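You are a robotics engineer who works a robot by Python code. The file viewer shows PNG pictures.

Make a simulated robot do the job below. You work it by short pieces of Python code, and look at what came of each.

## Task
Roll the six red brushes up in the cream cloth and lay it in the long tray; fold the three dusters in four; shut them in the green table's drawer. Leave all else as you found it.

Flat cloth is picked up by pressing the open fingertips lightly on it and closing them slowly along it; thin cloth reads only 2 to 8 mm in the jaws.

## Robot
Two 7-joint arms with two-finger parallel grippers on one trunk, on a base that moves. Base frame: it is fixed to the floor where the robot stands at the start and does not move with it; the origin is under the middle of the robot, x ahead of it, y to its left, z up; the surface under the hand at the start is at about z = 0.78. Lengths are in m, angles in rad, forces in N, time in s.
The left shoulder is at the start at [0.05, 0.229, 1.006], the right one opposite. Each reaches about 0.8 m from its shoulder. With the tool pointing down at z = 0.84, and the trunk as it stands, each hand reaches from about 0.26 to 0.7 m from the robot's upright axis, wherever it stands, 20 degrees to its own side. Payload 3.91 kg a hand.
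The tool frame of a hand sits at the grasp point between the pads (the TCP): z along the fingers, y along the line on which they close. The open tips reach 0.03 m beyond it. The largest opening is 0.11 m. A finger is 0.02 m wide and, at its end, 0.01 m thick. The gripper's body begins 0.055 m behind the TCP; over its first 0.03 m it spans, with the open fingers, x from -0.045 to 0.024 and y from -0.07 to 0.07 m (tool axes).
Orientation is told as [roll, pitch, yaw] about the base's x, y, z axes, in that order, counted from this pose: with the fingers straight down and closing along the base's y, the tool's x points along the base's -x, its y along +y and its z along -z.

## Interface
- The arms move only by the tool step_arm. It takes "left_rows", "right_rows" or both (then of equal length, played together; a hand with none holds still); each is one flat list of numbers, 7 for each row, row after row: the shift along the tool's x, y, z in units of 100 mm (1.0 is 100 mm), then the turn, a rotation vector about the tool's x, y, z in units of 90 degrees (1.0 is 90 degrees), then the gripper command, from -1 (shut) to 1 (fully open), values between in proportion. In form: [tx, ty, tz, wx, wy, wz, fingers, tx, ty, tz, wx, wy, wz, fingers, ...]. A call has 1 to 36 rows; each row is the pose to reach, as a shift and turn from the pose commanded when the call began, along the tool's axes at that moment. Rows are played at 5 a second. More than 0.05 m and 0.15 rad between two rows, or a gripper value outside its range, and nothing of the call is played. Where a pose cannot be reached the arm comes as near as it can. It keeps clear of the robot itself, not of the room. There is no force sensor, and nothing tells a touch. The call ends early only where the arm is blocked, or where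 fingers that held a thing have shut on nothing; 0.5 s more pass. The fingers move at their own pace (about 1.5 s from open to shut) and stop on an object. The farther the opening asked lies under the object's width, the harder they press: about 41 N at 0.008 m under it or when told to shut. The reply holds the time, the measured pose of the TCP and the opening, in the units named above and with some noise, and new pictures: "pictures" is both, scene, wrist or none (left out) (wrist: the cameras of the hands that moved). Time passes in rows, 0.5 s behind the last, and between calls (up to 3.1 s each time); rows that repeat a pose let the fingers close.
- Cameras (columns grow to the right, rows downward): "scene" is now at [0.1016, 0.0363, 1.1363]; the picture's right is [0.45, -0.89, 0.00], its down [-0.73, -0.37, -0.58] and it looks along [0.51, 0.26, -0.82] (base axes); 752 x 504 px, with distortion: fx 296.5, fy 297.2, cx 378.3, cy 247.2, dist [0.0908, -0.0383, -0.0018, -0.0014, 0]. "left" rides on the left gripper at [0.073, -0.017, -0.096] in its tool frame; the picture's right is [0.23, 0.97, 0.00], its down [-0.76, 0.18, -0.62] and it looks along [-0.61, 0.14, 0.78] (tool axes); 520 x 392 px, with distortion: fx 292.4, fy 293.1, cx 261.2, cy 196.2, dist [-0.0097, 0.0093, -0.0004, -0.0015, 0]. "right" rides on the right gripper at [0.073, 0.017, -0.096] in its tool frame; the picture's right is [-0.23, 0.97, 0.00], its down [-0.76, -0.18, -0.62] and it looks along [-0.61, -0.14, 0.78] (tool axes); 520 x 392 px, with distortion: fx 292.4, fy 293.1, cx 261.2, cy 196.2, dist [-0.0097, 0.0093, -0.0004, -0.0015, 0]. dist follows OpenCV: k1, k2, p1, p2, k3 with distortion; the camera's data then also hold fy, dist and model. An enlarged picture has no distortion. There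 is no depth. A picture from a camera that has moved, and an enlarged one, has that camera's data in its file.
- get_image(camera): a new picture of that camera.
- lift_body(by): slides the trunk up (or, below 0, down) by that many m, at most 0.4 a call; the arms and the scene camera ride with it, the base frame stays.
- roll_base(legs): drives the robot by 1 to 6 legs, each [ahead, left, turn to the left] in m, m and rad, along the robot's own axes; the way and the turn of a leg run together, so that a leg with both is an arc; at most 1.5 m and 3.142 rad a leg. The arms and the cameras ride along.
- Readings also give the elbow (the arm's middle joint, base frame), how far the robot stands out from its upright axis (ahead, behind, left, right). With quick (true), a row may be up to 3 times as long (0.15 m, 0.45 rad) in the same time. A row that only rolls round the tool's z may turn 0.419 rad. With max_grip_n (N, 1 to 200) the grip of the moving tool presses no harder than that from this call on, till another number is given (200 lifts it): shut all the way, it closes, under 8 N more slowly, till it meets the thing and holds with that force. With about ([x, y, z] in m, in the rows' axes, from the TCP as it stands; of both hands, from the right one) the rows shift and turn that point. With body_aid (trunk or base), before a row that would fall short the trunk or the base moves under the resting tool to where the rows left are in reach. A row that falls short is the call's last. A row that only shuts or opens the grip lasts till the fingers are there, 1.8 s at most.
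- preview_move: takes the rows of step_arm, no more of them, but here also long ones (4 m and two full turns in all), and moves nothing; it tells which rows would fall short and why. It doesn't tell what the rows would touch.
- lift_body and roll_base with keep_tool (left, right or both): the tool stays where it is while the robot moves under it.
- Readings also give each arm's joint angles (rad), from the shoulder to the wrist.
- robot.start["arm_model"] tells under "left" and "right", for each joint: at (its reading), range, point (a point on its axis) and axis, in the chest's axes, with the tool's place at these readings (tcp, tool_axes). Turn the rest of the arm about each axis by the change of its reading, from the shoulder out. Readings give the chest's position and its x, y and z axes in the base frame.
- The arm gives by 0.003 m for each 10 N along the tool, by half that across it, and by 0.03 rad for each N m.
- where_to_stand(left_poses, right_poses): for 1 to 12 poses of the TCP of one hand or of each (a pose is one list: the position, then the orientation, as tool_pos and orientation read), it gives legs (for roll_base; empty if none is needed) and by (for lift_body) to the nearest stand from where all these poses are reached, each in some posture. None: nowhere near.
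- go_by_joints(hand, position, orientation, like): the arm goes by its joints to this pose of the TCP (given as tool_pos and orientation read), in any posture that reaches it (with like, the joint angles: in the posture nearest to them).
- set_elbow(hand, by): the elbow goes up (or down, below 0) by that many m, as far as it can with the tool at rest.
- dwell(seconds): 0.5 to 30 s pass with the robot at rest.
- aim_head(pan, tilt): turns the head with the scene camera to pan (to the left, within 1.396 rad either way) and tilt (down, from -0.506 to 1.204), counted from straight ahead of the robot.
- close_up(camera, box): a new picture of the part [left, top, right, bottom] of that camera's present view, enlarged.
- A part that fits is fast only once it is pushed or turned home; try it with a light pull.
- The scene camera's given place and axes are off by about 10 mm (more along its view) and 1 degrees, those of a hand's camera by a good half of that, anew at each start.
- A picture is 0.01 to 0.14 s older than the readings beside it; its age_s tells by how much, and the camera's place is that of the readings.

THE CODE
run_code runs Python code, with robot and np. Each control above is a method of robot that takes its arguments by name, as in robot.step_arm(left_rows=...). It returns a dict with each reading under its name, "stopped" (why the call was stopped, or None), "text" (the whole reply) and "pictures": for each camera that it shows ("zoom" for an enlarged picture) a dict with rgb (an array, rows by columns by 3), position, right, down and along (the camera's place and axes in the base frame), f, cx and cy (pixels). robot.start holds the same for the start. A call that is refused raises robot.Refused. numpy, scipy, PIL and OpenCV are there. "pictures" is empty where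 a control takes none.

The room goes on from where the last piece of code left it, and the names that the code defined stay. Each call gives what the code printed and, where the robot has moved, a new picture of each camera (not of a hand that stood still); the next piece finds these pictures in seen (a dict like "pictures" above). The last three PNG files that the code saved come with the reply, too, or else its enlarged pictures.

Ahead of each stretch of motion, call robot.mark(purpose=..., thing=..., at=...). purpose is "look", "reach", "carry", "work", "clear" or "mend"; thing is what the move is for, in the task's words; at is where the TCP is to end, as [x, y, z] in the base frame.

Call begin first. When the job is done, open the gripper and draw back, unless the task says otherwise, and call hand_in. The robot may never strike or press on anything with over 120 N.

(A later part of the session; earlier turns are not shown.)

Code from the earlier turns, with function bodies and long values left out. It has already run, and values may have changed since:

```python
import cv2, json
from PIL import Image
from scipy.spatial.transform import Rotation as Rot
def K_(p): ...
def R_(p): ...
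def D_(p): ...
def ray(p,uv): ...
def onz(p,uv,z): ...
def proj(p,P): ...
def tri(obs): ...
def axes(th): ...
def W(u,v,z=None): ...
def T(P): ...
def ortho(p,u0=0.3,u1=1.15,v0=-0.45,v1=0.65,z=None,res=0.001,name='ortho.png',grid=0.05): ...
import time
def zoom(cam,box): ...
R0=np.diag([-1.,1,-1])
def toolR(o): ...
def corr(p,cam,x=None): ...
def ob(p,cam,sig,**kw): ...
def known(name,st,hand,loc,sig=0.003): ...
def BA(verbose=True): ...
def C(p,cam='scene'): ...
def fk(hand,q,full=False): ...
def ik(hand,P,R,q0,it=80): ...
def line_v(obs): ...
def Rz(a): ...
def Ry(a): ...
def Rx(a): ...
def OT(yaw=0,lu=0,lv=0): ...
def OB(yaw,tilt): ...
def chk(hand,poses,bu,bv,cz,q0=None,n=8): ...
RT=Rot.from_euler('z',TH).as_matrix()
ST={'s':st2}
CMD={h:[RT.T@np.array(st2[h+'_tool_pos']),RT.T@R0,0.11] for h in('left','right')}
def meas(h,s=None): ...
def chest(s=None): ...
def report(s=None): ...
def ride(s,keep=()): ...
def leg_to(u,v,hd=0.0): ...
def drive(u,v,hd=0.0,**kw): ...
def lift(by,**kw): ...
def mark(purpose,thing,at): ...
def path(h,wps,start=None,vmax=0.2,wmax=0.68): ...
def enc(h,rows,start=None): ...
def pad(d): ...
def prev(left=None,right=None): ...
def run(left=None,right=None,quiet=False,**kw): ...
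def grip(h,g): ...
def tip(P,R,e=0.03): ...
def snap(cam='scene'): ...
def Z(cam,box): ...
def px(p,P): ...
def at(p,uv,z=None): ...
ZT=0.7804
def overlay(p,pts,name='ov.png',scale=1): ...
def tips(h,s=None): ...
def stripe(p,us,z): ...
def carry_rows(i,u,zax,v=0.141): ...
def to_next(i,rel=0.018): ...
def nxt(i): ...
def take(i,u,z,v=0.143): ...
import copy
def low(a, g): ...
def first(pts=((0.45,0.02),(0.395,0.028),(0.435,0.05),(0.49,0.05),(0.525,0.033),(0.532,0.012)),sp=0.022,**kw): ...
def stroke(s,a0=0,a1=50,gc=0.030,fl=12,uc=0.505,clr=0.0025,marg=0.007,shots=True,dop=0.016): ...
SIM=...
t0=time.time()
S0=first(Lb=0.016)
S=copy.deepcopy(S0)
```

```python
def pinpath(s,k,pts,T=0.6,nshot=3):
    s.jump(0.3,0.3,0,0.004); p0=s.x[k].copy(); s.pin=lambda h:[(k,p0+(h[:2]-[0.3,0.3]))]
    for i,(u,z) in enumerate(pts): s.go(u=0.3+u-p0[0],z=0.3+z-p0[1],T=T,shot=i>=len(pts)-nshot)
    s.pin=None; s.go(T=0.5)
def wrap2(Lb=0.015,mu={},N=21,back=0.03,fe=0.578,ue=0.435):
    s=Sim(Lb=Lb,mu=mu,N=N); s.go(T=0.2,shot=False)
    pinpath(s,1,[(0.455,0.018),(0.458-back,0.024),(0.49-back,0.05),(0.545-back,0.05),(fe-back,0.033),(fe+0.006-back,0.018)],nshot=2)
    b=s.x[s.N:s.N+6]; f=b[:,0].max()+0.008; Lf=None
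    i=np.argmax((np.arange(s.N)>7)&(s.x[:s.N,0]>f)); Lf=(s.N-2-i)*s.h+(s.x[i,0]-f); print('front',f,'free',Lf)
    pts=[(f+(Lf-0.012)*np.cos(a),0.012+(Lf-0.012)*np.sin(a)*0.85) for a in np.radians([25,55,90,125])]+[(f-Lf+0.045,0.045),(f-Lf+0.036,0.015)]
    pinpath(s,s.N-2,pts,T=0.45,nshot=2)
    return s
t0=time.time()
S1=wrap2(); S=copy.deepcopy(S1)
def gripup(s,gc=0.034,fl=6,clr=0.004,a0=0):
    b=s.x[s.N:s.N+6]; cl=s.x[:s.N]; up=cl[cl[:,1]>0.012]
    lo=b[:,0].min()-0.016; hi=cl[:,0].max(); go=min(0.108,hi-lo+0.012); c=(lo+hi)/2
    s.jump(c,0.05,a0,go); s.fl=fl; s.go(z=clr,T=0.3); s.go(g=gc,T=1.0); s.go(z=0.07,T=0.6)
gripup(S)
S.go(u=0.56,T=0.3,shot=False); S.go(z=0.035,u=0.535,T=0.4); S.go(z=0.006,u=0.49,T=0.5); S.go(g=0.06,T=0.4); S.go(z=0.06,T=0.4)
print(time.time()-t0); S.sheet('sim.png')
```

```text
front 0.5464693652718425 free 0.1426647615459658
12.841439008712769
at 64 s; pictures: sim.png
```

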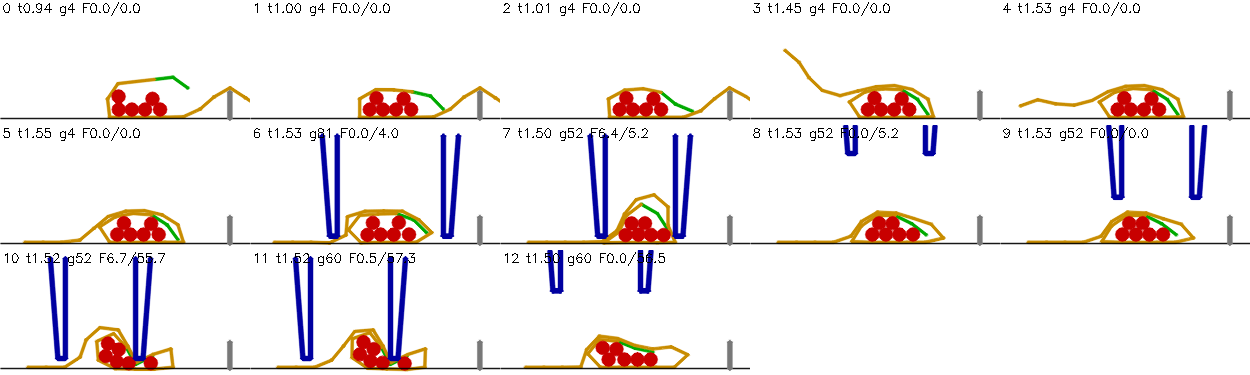

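```python
VC=0.116
def seqposes(sg):
    y=-90*sg; v=VC+sg*0.08; o=[]
    for u,z,lu in ((0.455,0.86,0),(0.455,0.782,0),(0.42,0.81,0),(0.55,0.80,-35),(0.66,0.785,0),(0.55,0.90,10),(0.44,0.79,30),(0.52,0.785,-20),(0.52,0.82,50),(0.70,0.84,30),(0.65,0.795,50),(0.65,0.79,0)):
        R=OT(y,lu); o.append((tip([u,v,z],R),R))
    return o
ql=np.array(ST['s']['left_joint angles'])
for bu in (0.08,0.12):
    print(bu)
    for e,q in chk('left',seqposes(1),bu,VC,1.105,q0=ql): print(e,q)
print('right')
for e,q in chk('right',seqposes(-1),0.10,VC,1.105,q0=ql): print(e,q)
```

```text
0.08
0.0 [ 1.48  0.56 -1.55  2.02  1.49 -1.58 -0.11]
0.0002 [ 1.34  0.54 -1.66  1.96  1.31 -1.46 -0.13]
0.0001 [ 1.38  0.57 -1.64  2.11  1.35 -1.51 -0.01]
0.0002 [ 1.35  0.12 -1.59  0.78  1.83 -1.87 -0.88]
0.0 [ 1.42  0.2  -1.65  0.96  1.51 -1.4  -0.8 ]
0.0 [ 1.63  0.51 -1.61  1.8   1.45 -1.5  -0.27]
0.0 [ 1.41  0.5  -1.94  2.33  0.66 -1.54  0.39]
0.0 [ 1.42  0.35 -1.71  1.35  1.77 -1.55 -0.59]
0.0 [ 1.49  0.47 -2.06  2.24  0.35 -1.55  0.45]
0.0 [ 1.62  0.36 -1.88  1.42  1.14 -1.07 -0.33]
0.0 [ 1.49  0.43 -2.02  1.77  0.42 -1.16  0.27]
0.0001 [ 1.52  0.22 -1.84  1.04  1.67 -1.31 -0.76]
0.12
0.0 [ 1.47  0.57 -1.56  2.16  1.48 -1.58  0.02]
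0.0002 [ 1.33  0.56 -1.68  2.1   1.27 -1.47 -0.  ]
0.0001 [ 1.37  0.57 -1.65  2.25  1.31 -1.53  0.12]
0.0 [ 1.33  0.26 -1.58  1.09  1.86 -1.81 -0.7 ]
0.0 [ 1.41  0.31 -1.64  1.23  1.47 -1.41 -0.64]
0.0 [ 1.61  0.55 -1.58  1.96  1.44 -1.54 -0.16]
0.0 [ 1.36  0.46 -1.96  2.42  0.61 -1.66  0.49]
0.0 [ 1.41  0.43 -1.7   1.55  1.74 -1.52 -0.47]
0.0 [ 1.45  0.44 -2.08  2.34  0.32 -1.69  0.52]
0.0 [ 1.62  0.42 -1.87  1.61  1.07 -1.13 -0.2 ]
0.0 [ 1.47  0.46 -2.03  1.91  0.37 -1.28  0.32]
0.0 [ 1.54  0.32 -1.84  1.29  1.62 -1.3  -0.6 ]
right
0.0 [ 1.47  0.57 -1.55  2.09  1.48 -1.58 -0.05]
0.0002 [ 1.34  0.56 -1.67  2.03  1.29 -1.46 -0.07]
0.0001 [ 1.37  0.57 -1.64  2.18  1.33 -1.52  0.05]
0.0001 [ 1.34  0.2  -1.58  0.95  1.84 -1.84 -0.78]
0.0 [ 1.42  0.26 -1.64  1.1   1.49 -1.4  -0.72]
0.0 [ 1.62  0.53 -1.59  1.88  1.44 -1.52 -0.21]
0.0 [ 1.38  0.49 -1.95  2.38  0.63 -1.6   0.43]
0.0 [ 1.41  0.39 -1.7   1.45  1.75 -1.53 -0.53]
0.0 [ 1.47  0.45 -2.06  2.29  0.33 -1.62  0.48]
0.0 [ 1.62  0.39 -1.87  1.52  1.1  -1.1  -0.26]
0.0 [ 1.48  0.44 -2.02  1.84  0.39 -1.22  0.29]
0.0 [ 1.53  0.27 -1.83  1.17  1.64 -1.3  -0.68]
at 64 s; pictures: none, as the robot has not moved
```

```python
report()
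mark('reach','cream cloth',CMD['left'][0]+[-0.063,0.125,0])
s=drive(0.10,VC)
pz=Z('scene',[250,170,510,344])
```

```text
left tcp [0.5294 0.1998 0.9019] tip [0.5292 0.1944 0.8724] err mm [-0.6 -0.2  1.9] deg [-0.4  0.3 -0.1] w 0.0405 q [ 1.43  1.09 -1.47  2.17  1.6  -1.44 -0.51]
right tcp [ 0.5588 -0.269   0.9997] tip [ 0.5587 -0.2688  0.9697] err mm [-1.2  1.  -0.3] deg [ 0.3  0.1 -0.3] w 0.1102 q [ 1.79  1.09 -1.55  2.03 -1.38  1.72 -2.18]
chest [ 0.163  -0.0089  1.1039] t 64.5
left tcp [0.4674 0.3215 0.9018] tip [0.4672 0.3162 0.8723] err mm [-0.6 -0.1  1.4] deg [-0.   0.4 -0.1] w 0.0405 q [ 1.43  1.09 -1.47  2.17  1.6  -1.44 -0.51]
right tcp [ 0.4932 -0.1476  0.9999] tip [ 0.4932 -0.1475  0.9699] err mm [-1.4  1.1 -0.5] deg [ 0.2  0.  -0.3] w 0.1102 q [ 1.79  1.09 -1.55  2.03 -1.38  1.72 -2.18]
chest [0.0994 0.1153 1.1042] t 66.4
at 66 s; pictures: scene, right, left, 078_zoom.png
```

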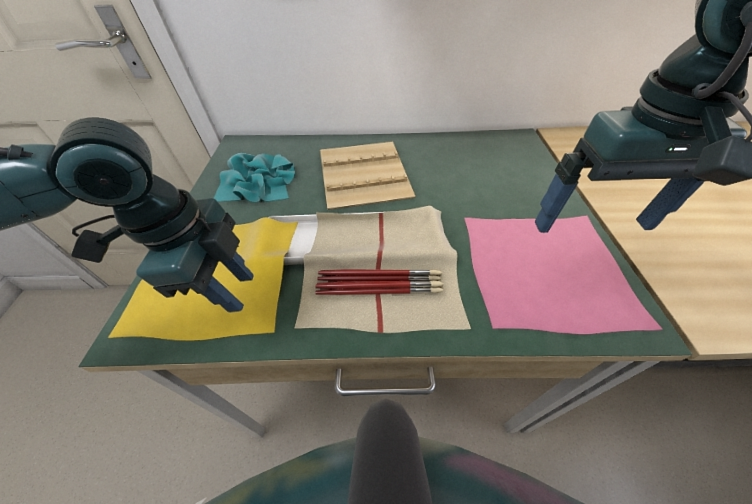

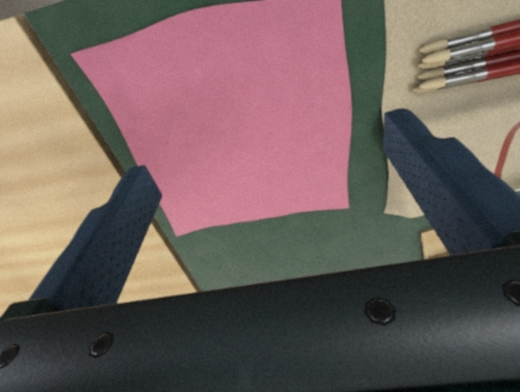

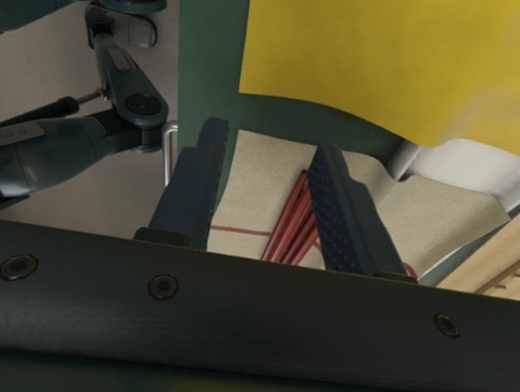

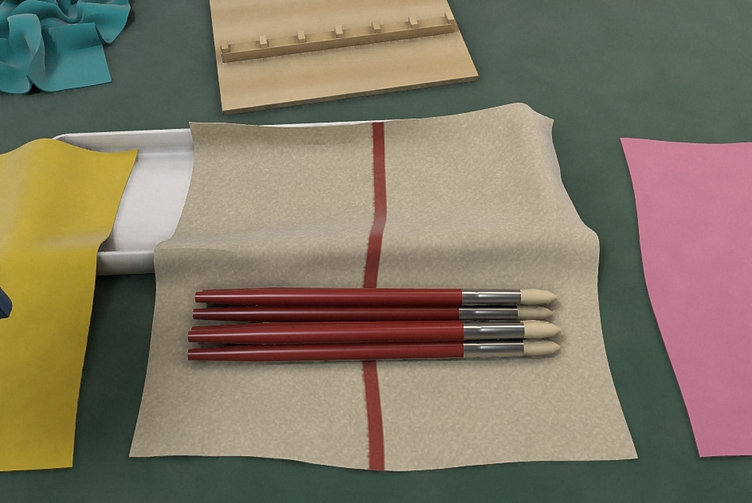

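```python
ortho(pz,u0=0.39,u1=0.78,v0=-0.08,v1=0.40,res=0.0005,grid=0.02,z=0.7824)
def ori(R): return [float(x) for x in Rot.from_matrix(RT@R@R0.T).as_euler('xyz')]
def gbj(h,P,R,like=None):
    kw={} if like is None else dict(like=[float(x) for x in like])
    s=robot.go_by_joints(hand=h,position=[float(x) for x in RT@np.array(P)],orientation=ori(R),**kw); ST['s']=s
    CMD[h][0]=np.array(P,float); CMD[h][1]=R; report(); return s
RL=OT(-90); RR=OT(90)
Pr=np.array([0.462,0.02,0.93])
q=chk('right',[(Pr,RR)],0.0994,0.1153,1.104,q0=ql)[0]; print(q)
mark('reach','cream cloth',Pr)
s=gbj('right',Pr,RR,q[1]); print(s['text'][:300])
```

```text
(np.float64(0.0), array([ 1.55,  0.61, -1.5 ,  2.09,  1.59, -1.63, -0.09]))
left tcp [0.4675 0.3216 0.9017] tip [0.4672 0.3164 0.8722] err mm [-0.6  0.1  1.3] deg [-0.   0.4 -0.1] w 0.0405 q [ 1.43  1.09 -1.47  2.17  1.59 -1.44 -0.51]
right tcp [0.4613 0.0203 0.9298] tip [0.4614 0.0203 0.8998] err mm [-0.7  0.3 -0.2] deg [ 0.  -0.2  0.1] w 0.1102 q [ 1.53  0.61 -1.48  2.1   1.57 -1.64 -0.09]
chest [0.0994 0.1156 1.1063] t 71.2
clock: 71.2
left_tool_pos: [0.3834, 0.4183, 0.9017]
left_orientation: [-0.007, -0.175, -1.353]
left_grip_width: 0.0405
left_joint angles: [1.429, 1.089, -1.47, 2.171, 1.593, -1.436, -0.506]
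left_elbow: [0.1652, 0.6642, 1.085]
right_tool_pos: [0.445, 0.1233, 0.9298]
right_orientation: [-0.003, 0.0, 1
at 71 s; pictures: scene, right, ortho.png
```

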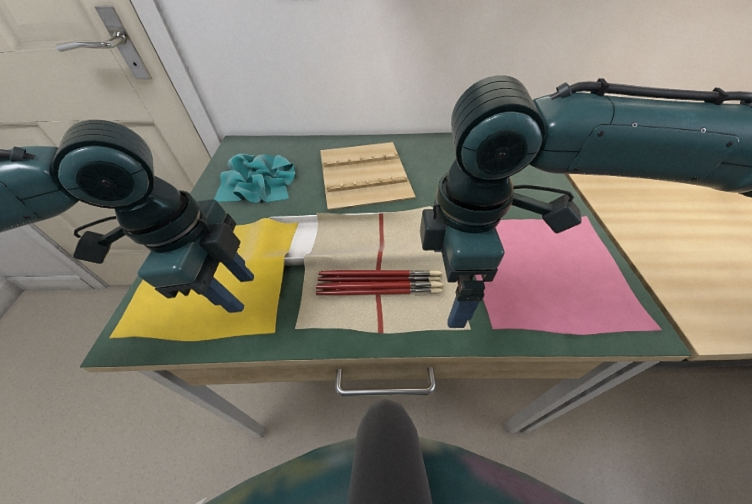

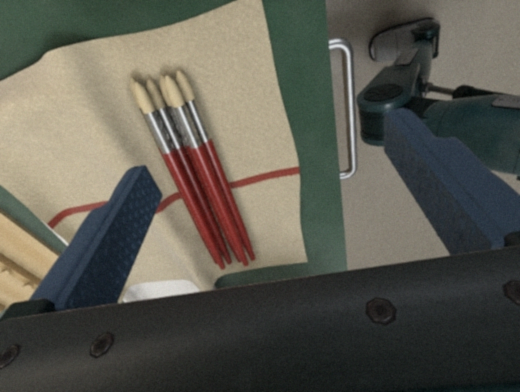

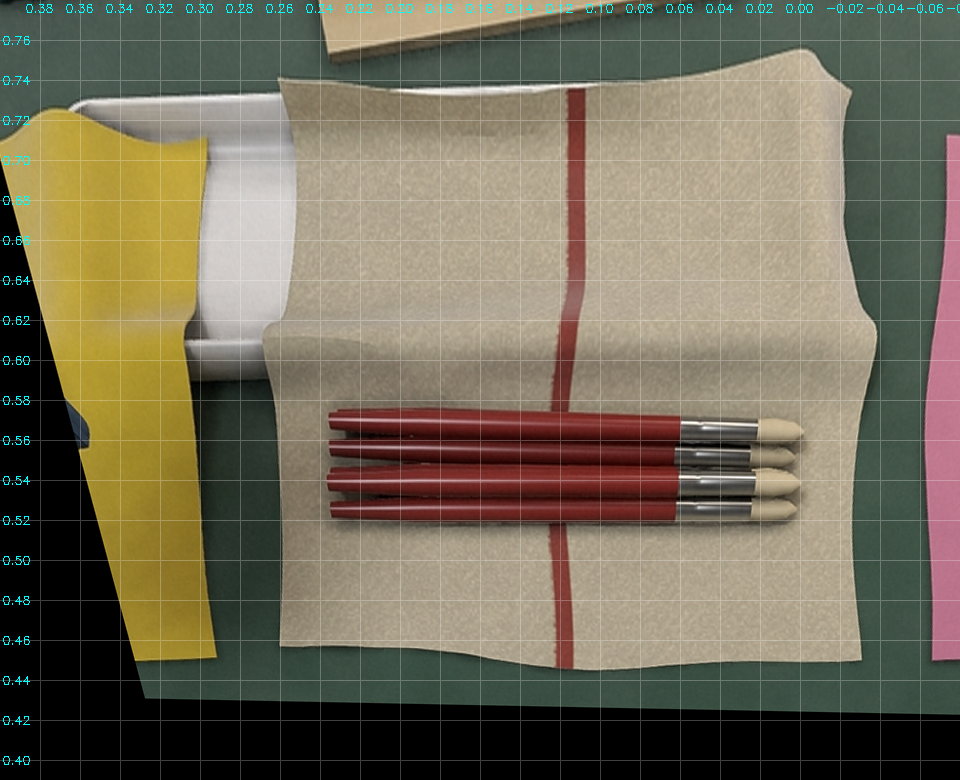

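```python
def sync(*hs):
    for h in hs or ('left','right'): CMD[h][0]=meas(h)[0].copy()
sync()
G0=0.034
PLn=np.array([0.456+0.004+G0/2,0.196,0.781]); PRn=np.array([0.449+0.004+G0/2,0.036,0.781])
L=path('left',[(tip(PLn+[0,0.03,0.06],RL),RL,G0),(tip(PLn+[0,0,0.012],RL),RL,G0,0.1)])
Rr=path('right',[(tip(PRn+[0,0,0.012],RR),RR,G0,('t',1.4))])
mark('reach','cream cloth',tip(PLn,RL))
run(L,Rr)
def both(pts=()):
    ims=[]
    for h in('left','right'):
        p=snap(h); im=np.ascontiguousarray(p['rgb']).copy()
        if len(pts):
            for u,v in px(p,np.array(pts)): cv2.drawMarker(im,(int(round(u)),int(round(v))),(0,255,0),cv2.MARKER_CROSS,7,1)
        ims.append(im[::-1,::-1])
    Image.fromarray(np.hstack(ims)).save('both.png')
pz=Z('scene',[270,220,490,367])
```

```text
left tcp [0.4759 0.1957 0.8233] tip [0.4757 0.1957 0.7933] err mm [-1.1 -0.3  0.3] deg [ 0.   0.5 -0.1] w 0.0343 q [ 1.36  0.55 -1.63  1.97  1.34 -1.48 -0.14]
right tcp [0.4708 0.0358 0.8224] tip [0.4707 0.0358 0.7924] err mm [ 0.8 -0.2 -0.6] deg [-0.   0.2  0.1] w 0.0343 q [ 1.34  0.55 -1.62  1.99  1.32 -1.49 -0.12]
chest [0.0994 0.1153 1.1042] t 73.0
at 73 s; pictures: scene, right, left, 083_zoom.png
```

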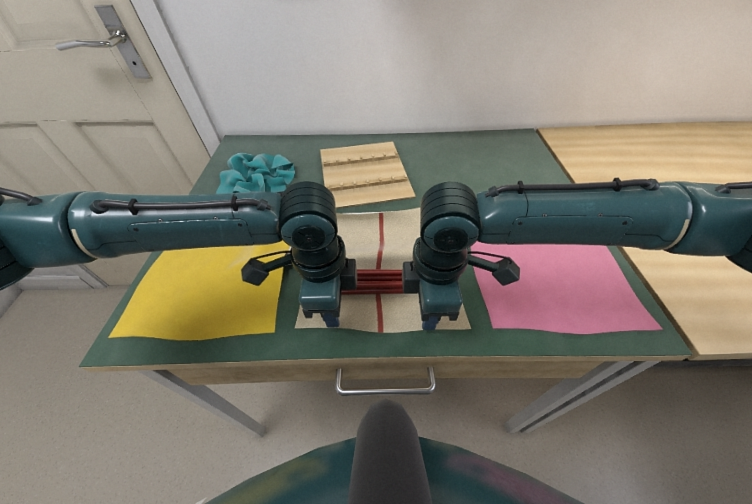

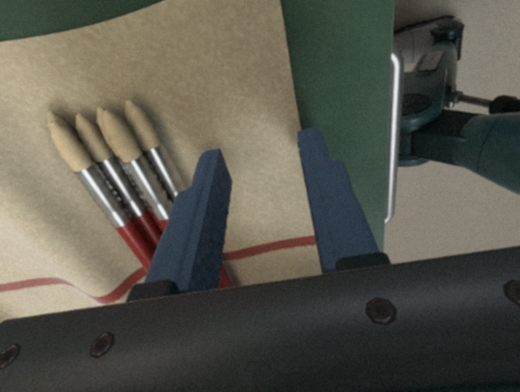

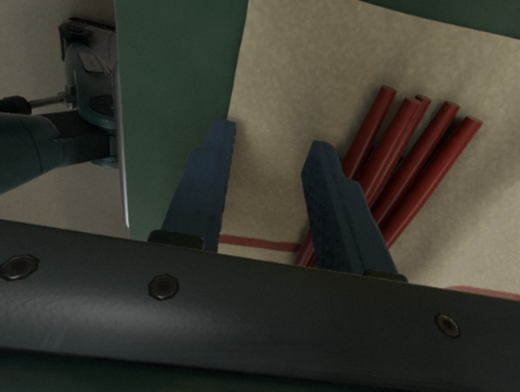

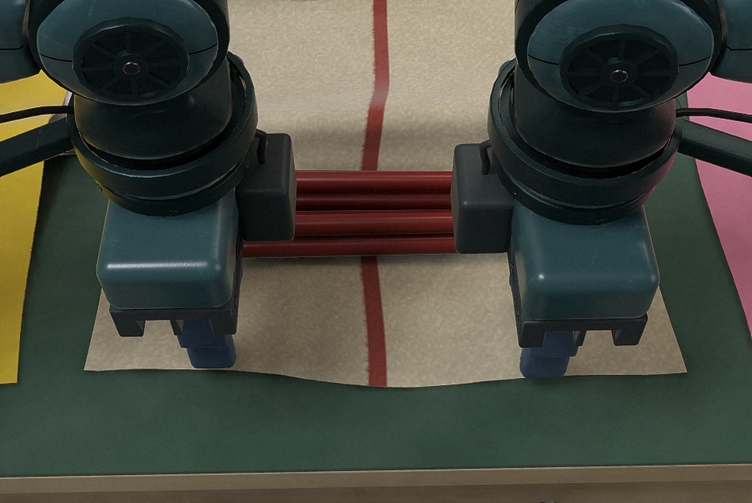

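```python
sync()
PLn[2]=PRn[2]=0.780
run(path('left',[(tip(PLn,RL),RL,G0,0.03)]),path('right',[(tip(PRn,RR),RR,G0,0.03)]))
```

```text
left tcp [0.476  0.1963 0.8129] tip [0.4757 0.1963 0.7829] err mm [-1.   0.3  2.9] deg [ 0.   0.6 -0.2] w 0.0343 q [ 1.34  0.55 -1.65  1.95  1.32 -1.47 -0.14]
right tcp [0.4695 0.0358 0.8106] tip [0.4694 0.0358 0.7806] err mm [-0.5 -0.2  0.6] deg [-0.   0.1  0.1] w 0.0343 q [ 1.32  0.55 -1.64  1.98  1.3  -1.48 -0.12]
chest [0.0986 0.1154 1.1042] t 74.0
at 74 s; pictures: scene, right, left
```

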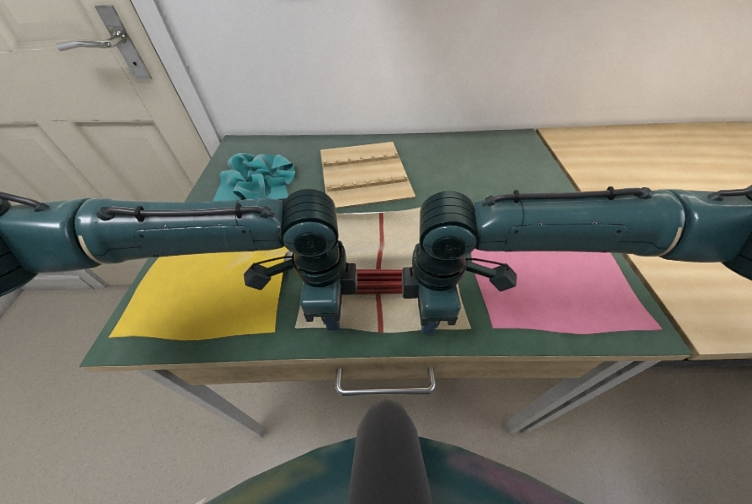

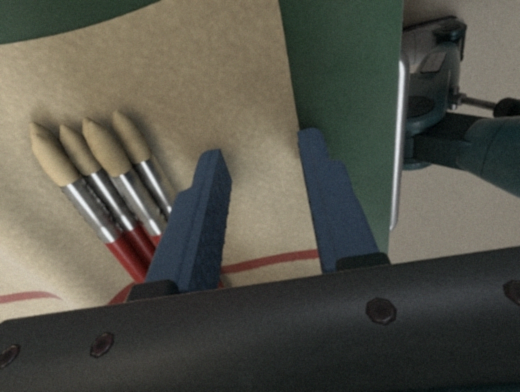

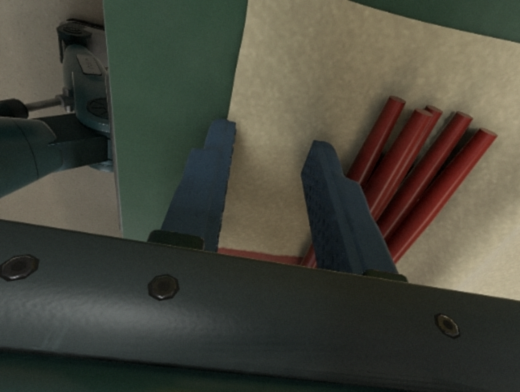

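```python
ZC={'left':0.783,'right':0.7806}
PLn[2]=0.7815; PRn[2]=0.779
mark('work','cream cloth',tip(PLn,RL))
def closing(h,P,R,g0,n=8): return [(P,R,g0*(1-(i+1)/n)) for i in range(n)]+[(P,R,0.0)]
run(closing('left',tip(PLn,RL),RL,G0),closing('right',tip(PRn,RR),RR,G0),max_grip_n=25)
```

```text
left tcp [0.4766 0.1959 0.8129] tip [0.4764 0.1958 0.7829] err mm [-0.4 -0.1  1.4] deg [-0.2  0.4  0. ] w 0.0017 q [ 1.34  0.55 -1.64  1.96  1.32 -1.46 -0.14]
right tcp [0.4692 0.0361 0.8099] tip [0.4692 0.0361 0.7799] err mm [-0.8  0.1  0.9] deg [0.1 0.  0.1] w 0.0 q [ 1.32  0.55 -1.64  1.98  1.29 -1.47 -0.12]
chest [0.099  0.1153 1.104 ] t 77.3
at 77 s; pictures: scene, right, left
```

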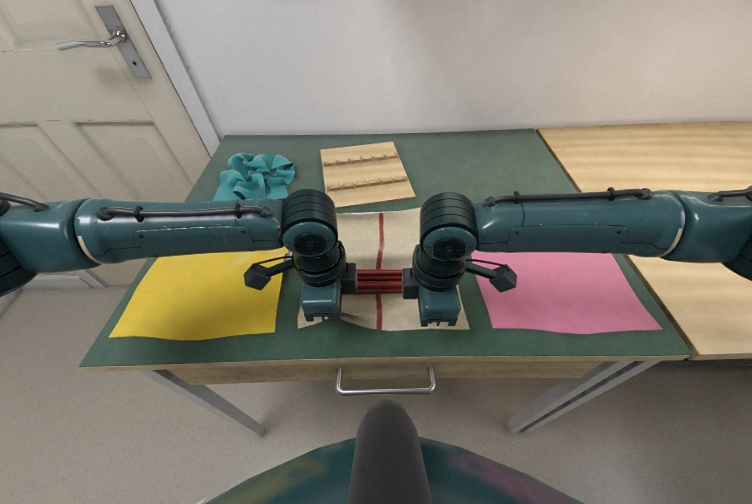

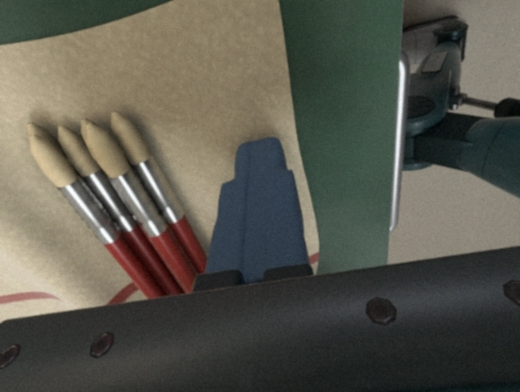

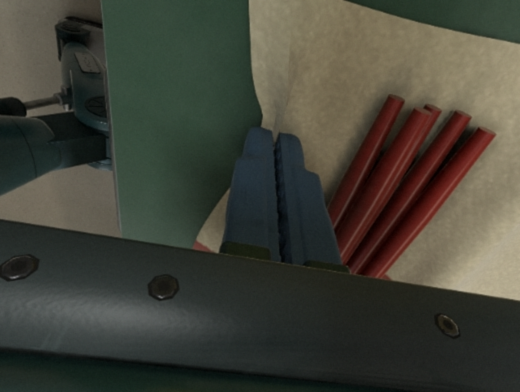

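```python
mark('mend','cream cloth',tip(PRn-[0,0,0.003],RR))
P=tip(PRn+[0.001,0,0.002],RR)
run(right=[(P,RR,0.017),(P,RR,G0),(P,RR,G0),(P-[0,0,0.003],RR,G0),(P-[0,0,0.0055],RR,G0)])
zl_=Z('left',[180,40,380,190]); zr_=Z('right',[160,50,360,200])
```

```text
left tcp [0.4765 0.1959 0.8129] tip [0.4763 0.1958 0.7829] err mm [-0.5 -0.1  1.4] deg [-0.2  0.3  0. ] w 0.0017 q [ 1.34  0.55 -1.64  1.96  1.32 -1.46 -0.14]
right tcp [0.4707 0.036  0.8094] tip [0.4707 0.0361 0.7794] err mm [-0.3  0.   3.9] deg [0.1 0.  0.2] w 0.034 q [ 1.32  0.55 -1.64  1.97  1.29 -1.47 -0.13]
chest [0.0987 0.1153 1.1041] t 79.1
at 80 s; pictures: scene, right, 090_zoom.png, 091_zoom.png
```

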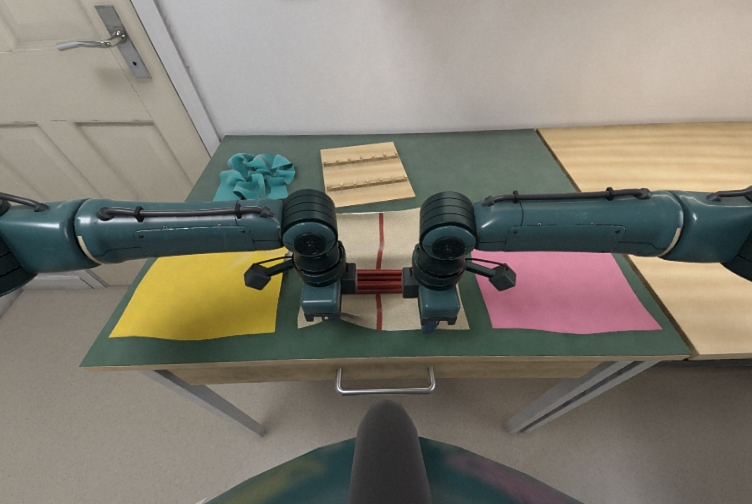

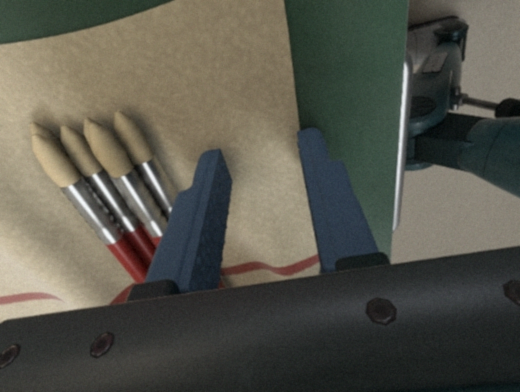

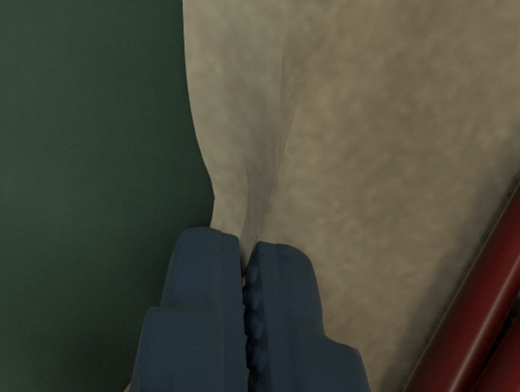

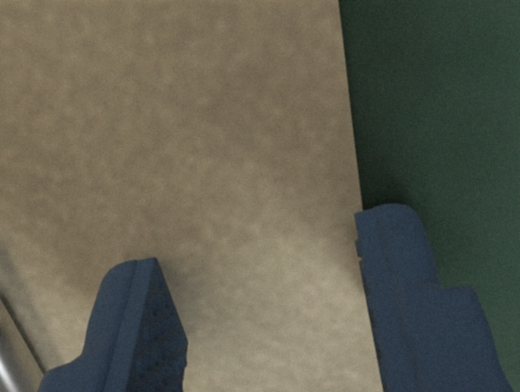

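```python
mark('work','cream cloth',CMD['right'][0])
run(right=closing('right',CMD['right'][0]+[0,0,0.0005],RR,G0,10))
zr_=Z('right',[160,50,360,200])
```

```text
left tcp [0.4765 0.1959 0.8129] tip [0.4763 0.1958 0.7829] err mm [-0.5 -0.1  1.4] deg [-0.2  0.4  0. ] w 0.0017 q [ 1.34  0.55 -1.64  1.96  1.32 -1.46 -0.14]
right tcp [0.4708 0.0365 0.8094] tip [0.4707 0.0367 0.7794] err mm [-0.2  0.5  3.4] deg [ 0.3  0.1 -0. ] w 0.0017 q [ 1.31  0.55 -1.64  1.97  1.29 -1.47 -0.13]
chest [0.0987 0.1155 1.104 ] t 84.1
at 84 s; pictures: scene, right, 094_zoom.png
```

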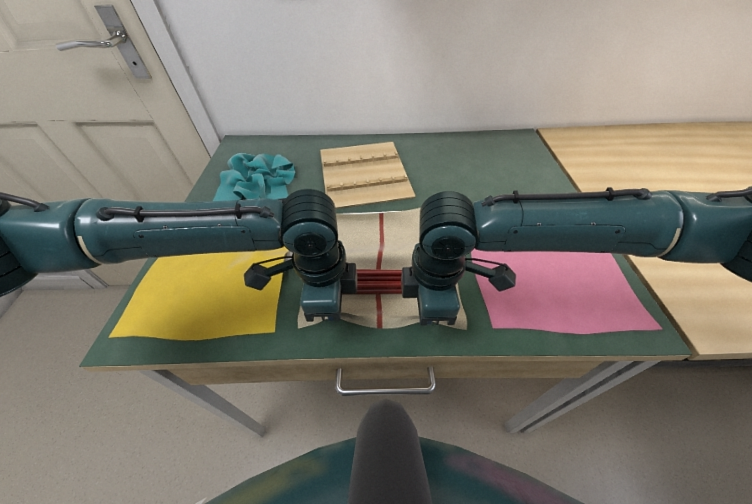

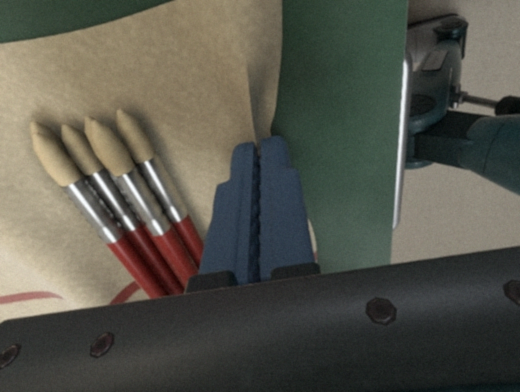

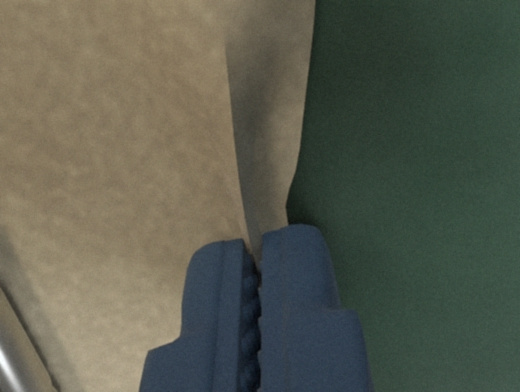

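```python
VH={'left':0.196,'right':0.036}; DU={'left':0.002,'right':-0.002}; YW={'left':-90,'right':90}
DZ={'left':0.0025,'right':-0.001}   # told tip height at table contact minus 0.7804
def two(wps,vmax=0.1):
    """wps: (u,h,lean,g[,speed]) for the finger tips, h above the table"""
    o={}
    for h in('left','right'):
        w=[]
        for p in wps:
            R=OT(YW[h],p[2]); w.append((tip([p[0]+DU[h],VH[h],ZT+DZ[h]+p[1]],R),R,p[3])+tuple(p[4:]))
        o[h]=path(h,w,vmax=vmax)
    n=max(len(r) for r in o.values())
    return o
o=two([(0.472,0.012,0,0,0.05),(0.441,0.020,0,0,0.05),(0.455,0.040,-3,0,0.06)])
mark('work','cream cloth',o['left'][-1][0]); run(**o)
pz=Z('scene',[270,190,490,337])
```

```text
left tcp [0.4587 0.1965 0.8526] tip [0.4569 0.1965 0.8227] err mm [ 0.1  0.5 -0.3] deg [-0.1  0.4  0. ] w 0.0017 q [ 1.39  0.56 -1.58  2.02  1.44 -1.55 -0.11]
right tcp [0.4539 0.0365 0.8507] tip [0.4524 0.0364 0.8207] err mm [-0.7  0.5  1.3] deg [-0.2 -0.1 -0.1] w 0.0017 q [ 1.39  0.55 -1.58  2.04  1.43 -1.55 -0.09]
chest [0.0992 0.1154 1.1031] t 86.0
at 86 s; pictures: scene, right, left, 097_zoom.png
```

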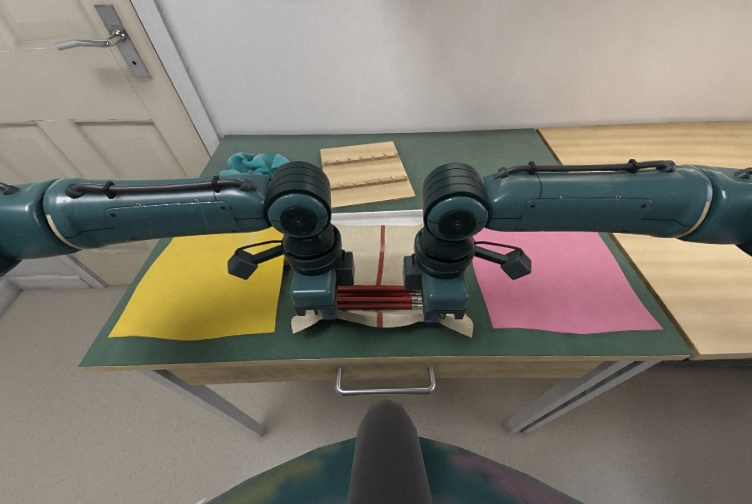

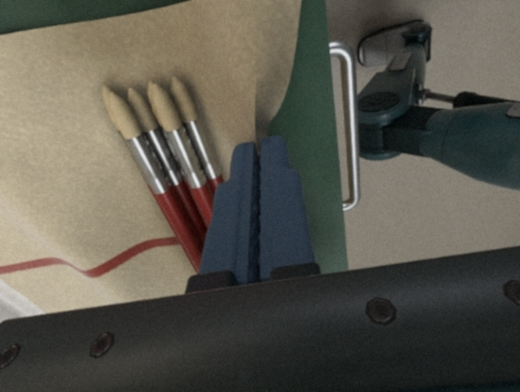

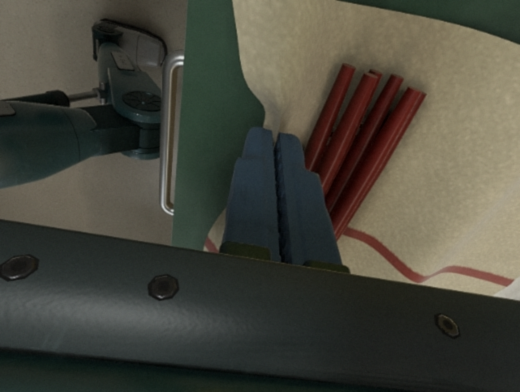

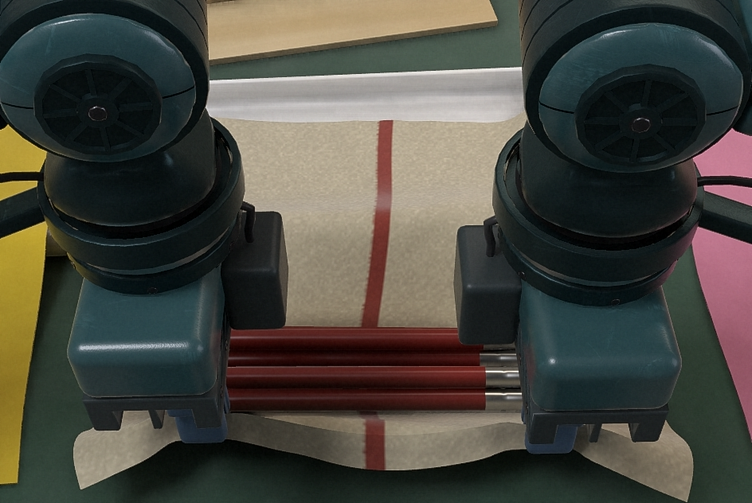

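```python
print([at(pz,uv,z)[0].round(4) for uv,z in (((350,401),0.788),((350,378),0.796),((350,337),0.797),((385,121),0.787),((385,70),0.805))])
o=two([(0.48,0.049,-8,0,0.05),(0.51,0.045,-16,0,0.05),(0.528,0.037,-22,0,0.04)])
mark('work','cream cloth',o['left'][-1][0]); run(**o)
pz=Z('scene',[270,190,490,337])
```

```text
[np.float64(0.489), np.float64(0.4974), np.float64(0.5211), np.float64(0.6881), np.float64(0.7158)]
left tcp [0.5404 0.1961 0.8474] tip [0.529  0.1961 0.8196] err mm [-0.9  0.1 -0.3] deg [-0.1  0.2 -0.1] w 0.0017 q [ 1.38  0.38 -1.54  1.4   1.73 -1.7  -0.54]
right tcp [0.5361 0.0363 0.8454] tip [0.525  0.0364 0.8175] err mm [-1.1  0.3  1.2] deg [ 0.2 -0.3 -0.1] w 0.0017 q [ 1.36  0.39 -1.52  1.42  1.71 -1.7  -0.52]
chest [0.0993 0.1153 1.1039] t 88.8
at 89 s; pictures: scene, right, left, 100_zoom.png
```

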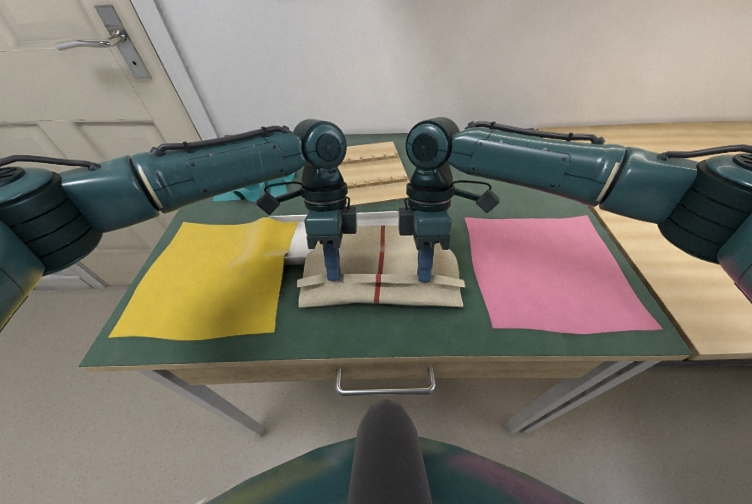

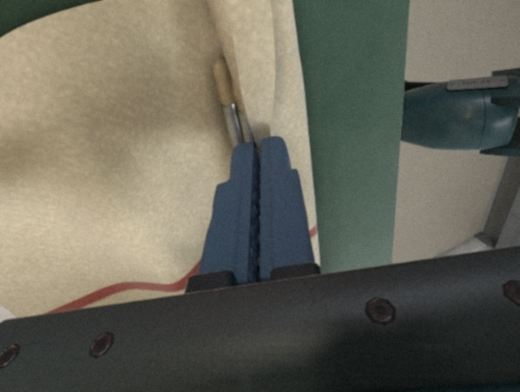

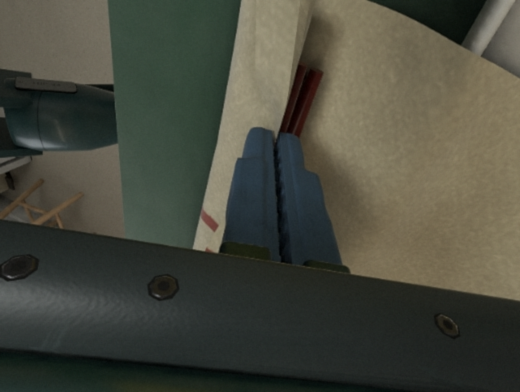

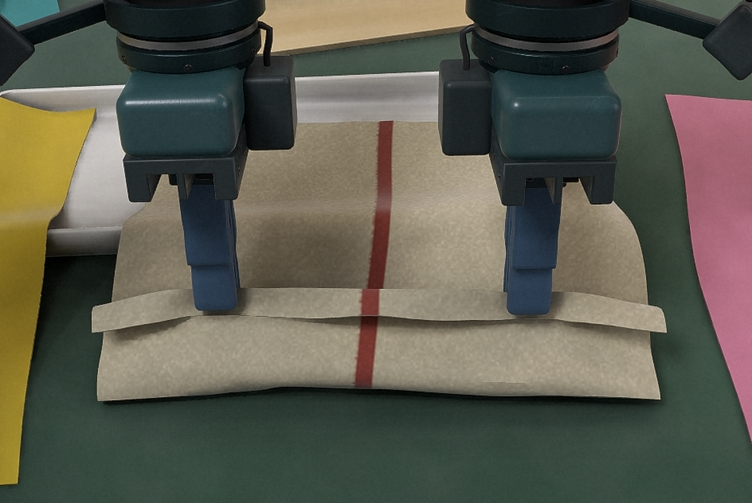

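```python
zl_=Z('left',[200,0,400,150]); zr_=Z('right',[150,0,350,150])
print('back fold',at(pz,(200,398),0.79),at(pz,(560,398),0.79),'ridge',at(pz,(370,290),0.82))
print('front brush',at(snap('left'),(314,70),0.788), at(snap('right'),(220,54),0.788))
```

```text
back fold [0.4916 0.2062 0.79  ] [0.4875 0.0257 0.79  ] ridge [0.5345 0.1196 0.82  ]
front brush [0.5351 0.2244 0.788 ] [ 0.5214 -0.006   0.788 ]
at 89 s; pictures: 102_zoom.png, 103_zoom.png
```

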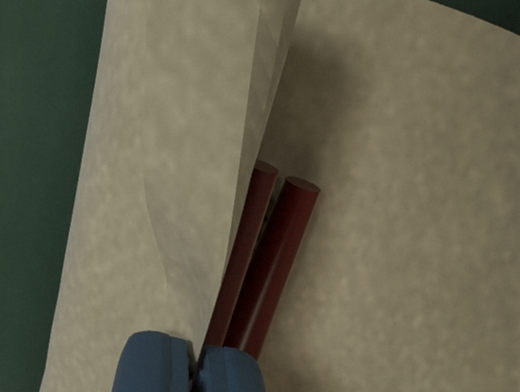

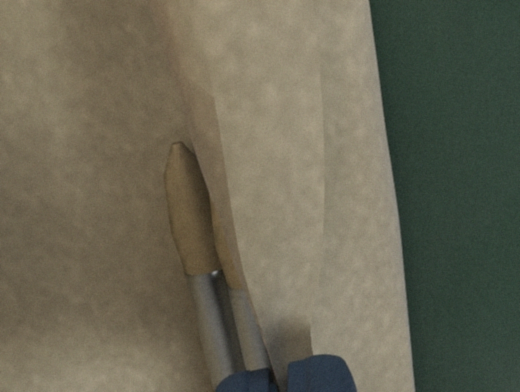

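```python
o=two([(0.537,0.031,-27,0,0.03),(0.542,0.024,-30,0,0.03)])
mark('work','cream cloth',o['left'][-1][0]); run(**o,quiet=True)
o=two([(0.548,0.022,-30,0.014,('t',0.6)),(0.552,0.022,-30,0.022,('t',0.4)),(0.575,0.05,-22,0.03,0.05)])
mark('clear','cream cloth',o['left'][-1][0]); run(**o)
pz=Z('scene',[270,190,490,337])
```

```text
left tcp [0.5882 0.1959 0.8595] tip [0.5769 0.1958 0.8317] err mm [-0.  -0.1 -1.2] deg [-0.2  0.2 -0.1] w 0.0303 q [ 1.41  0.28 -1.52  1.13  1.72 -1.76 -0.7 ]
right tcp [0.5844 0.0365 0.8583] tip [0.5732 0.0365 0.8305] err mm [0.1 0.5 1.1] deg [-0.  -0.1 -0.1] w 0.0306 q [ 1.41  0.28 -1.53  1.16  1.73 -1.75 -0.68]
chest [0.0993 0.1155 1.1044] t 92.5
at 92 s; pictures: scene, right, left, 108_zoom.png
```

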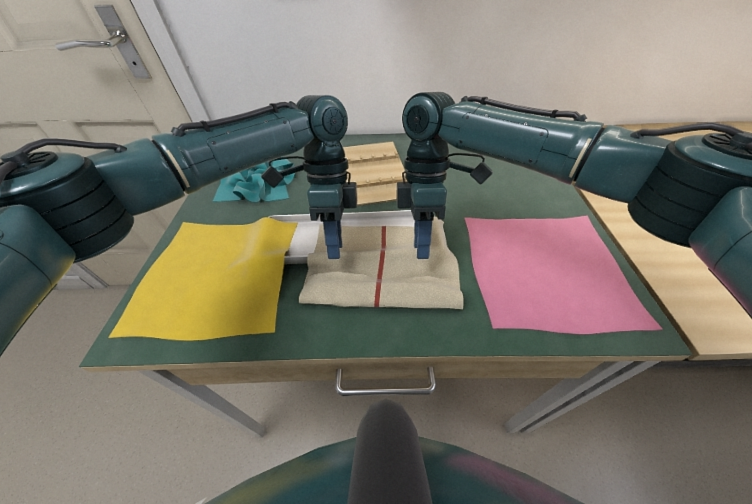

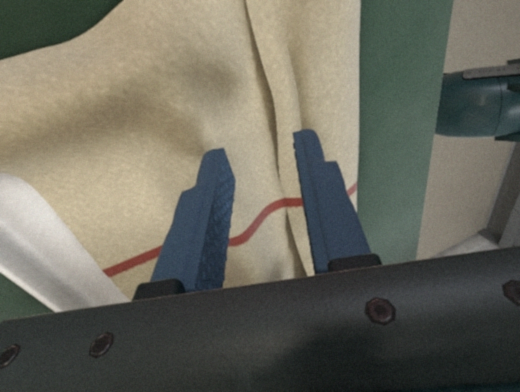

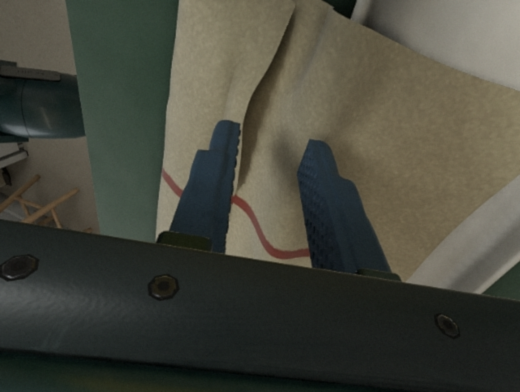

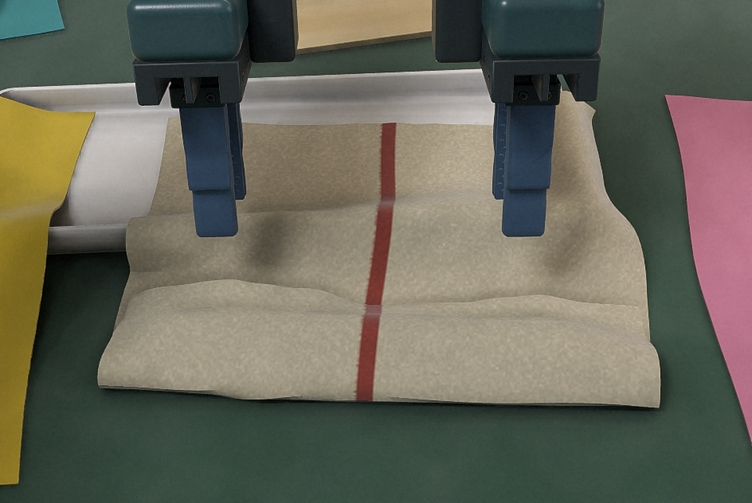

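```python
pl=snap('left'); pr=snap('right')
print('far stripe',T(tri([(pz,(389,123)),(pr,(106,274))])[0]),tri([(pz,(389,123)),(pr,(106,274))])[1])
for uv in ((167,120),(260,124),(389,123),(480,125)): print(uv,at(pz,uv,0.786))
print('rim far',at(pz,(100,86),0.805),at(pz,(400,73),0.805),'floor far',at(pz,(130,118),0.784),'near rim',at(pz,(90,228),0.805),'foot',at(pz,(90,253)))
print('flap edge',[at(pz,uv,0.795).round(3) for uv in ((140,292),(230,281),(374,305),(530,296),(640,305))])
ims=[ortho(p,u0=0.44,u1=0.76,v0=-0.06,v1=0.30,res=0.0008,grid=0.02,z=0.786,name=None) for p in (pl,pz,pr)]
Image.fromarray(np.hstack(ims)).save('o3.png')
```

```text
far stripe [0.6892 0.1058 0.7834] [0.0014099580145266841, 0.0014099580145265874]
(167, 120) [0.6953 0.2476 0.786 ]
(260, 124) [0.69  0.188 0.786]
(389, 123) [0.6884 0.1063 0.786 ]
(480, 125) [0.6849 0.0491 0.786 ]
rim far [0.7078 0.2882 0.805 ] [0.7139 0.0987 0.805 ] floor far [0.6999 0.2723 0.784 ] near rim [0.5919 0.2752 0.805 ] foot [0.5935 0.281  0.7804]
flap edge [array([0.555, 0.244, 0.795]), array([0.561, 0.196, 0.795]), array([0.543, 0.118, 0.795]), array([0.547, 0.034, 0.795]), array([ 0.54 , -0.023,  0.795])]
at 92 s; pictures: o3.png
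```

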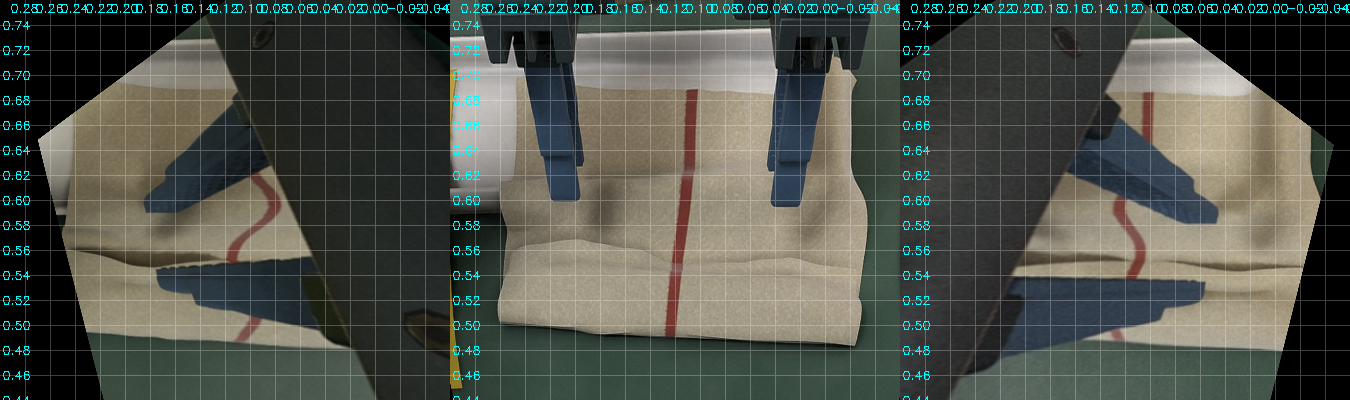

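```python
VH={'left':0.185,'right':0.040}; DU={'left':0.002,'right':-0.002}
o=two([(0.645,0.045,-6,0.036,0.1),(0.6645,0.02,0,0.036,0.08),(0.6645,0.006,0,0.036,0.04),(0.6645,0.001,0,0.036,0.02)])
mark('reach','cream cloth',o['left'][-1][0]); run(**o)
```

```text
left tcp [0.6667 0.1845 0.8181] tip [0.6666 0.1845 0.7881] err mm [ 0.2 -0.5  4.2] deg [ 0.   0.2 -0.3] w 0.0364 q [ 1.4   0.21 -1.59  1.02  1.45 -1.44 -0.75]
right tcp [0.662  0.0401 0.8138] tip [0.662  0.0401 0.7838] err mm [-0.5  0.1  3.4] deg [-0.  -0.1 -0.1] w 0.0354 q [ 1.39  0.24 -1.6   1.07  1.45 -1.42 -0.73]
chest [0.0982 0.1154 1.1043] t 94.4
at 95 s; pictures: scene, right, left
```

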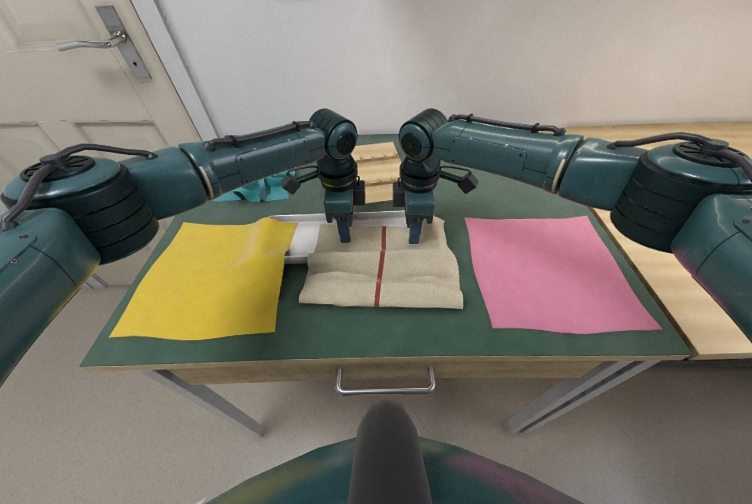

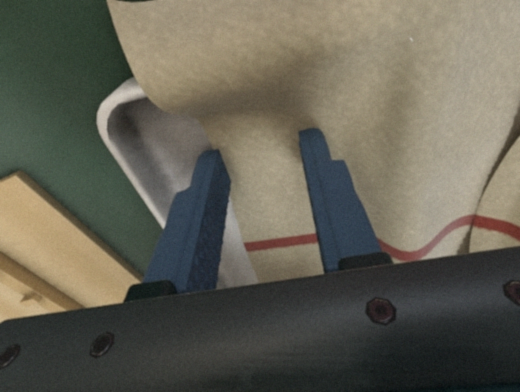

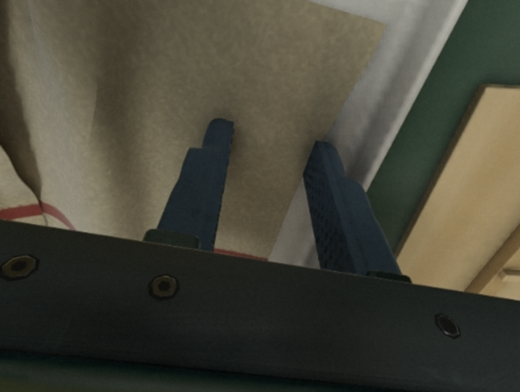

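```python
mark('work','cream cloth',CMD['left'][0])
run(closing('left',CMD['left'][0]+[0,0,0.001],RL,0.036,10),closing('right',CMD['right'][0],RR,0.036,10))
```

```text
left tcp [0.6664 0.1836 0.8183] tip [0.6663 0.1835 0.7883] err mm [-0.1 -1.4  3.4] deg [-0.2  0.2 -0.1] w 0.002 q [ 1.41  0.21 -1.61  1.03  1.48 -1.43 -0.74]
right tcp [0.662  0.041  0.8138] tip [0.6619 0.0411 0.7838] err mm [-0.5  1.   3.4] deg [0.2 0.1 0.3] w 0.0017 q [ 1.39  0.24 -1.6   1.06  1.45 -1.42 -0.74]
chest [0.0983 0.1154 1.1043] t 98.6
at 99 s; pictures: scene, right, left
```

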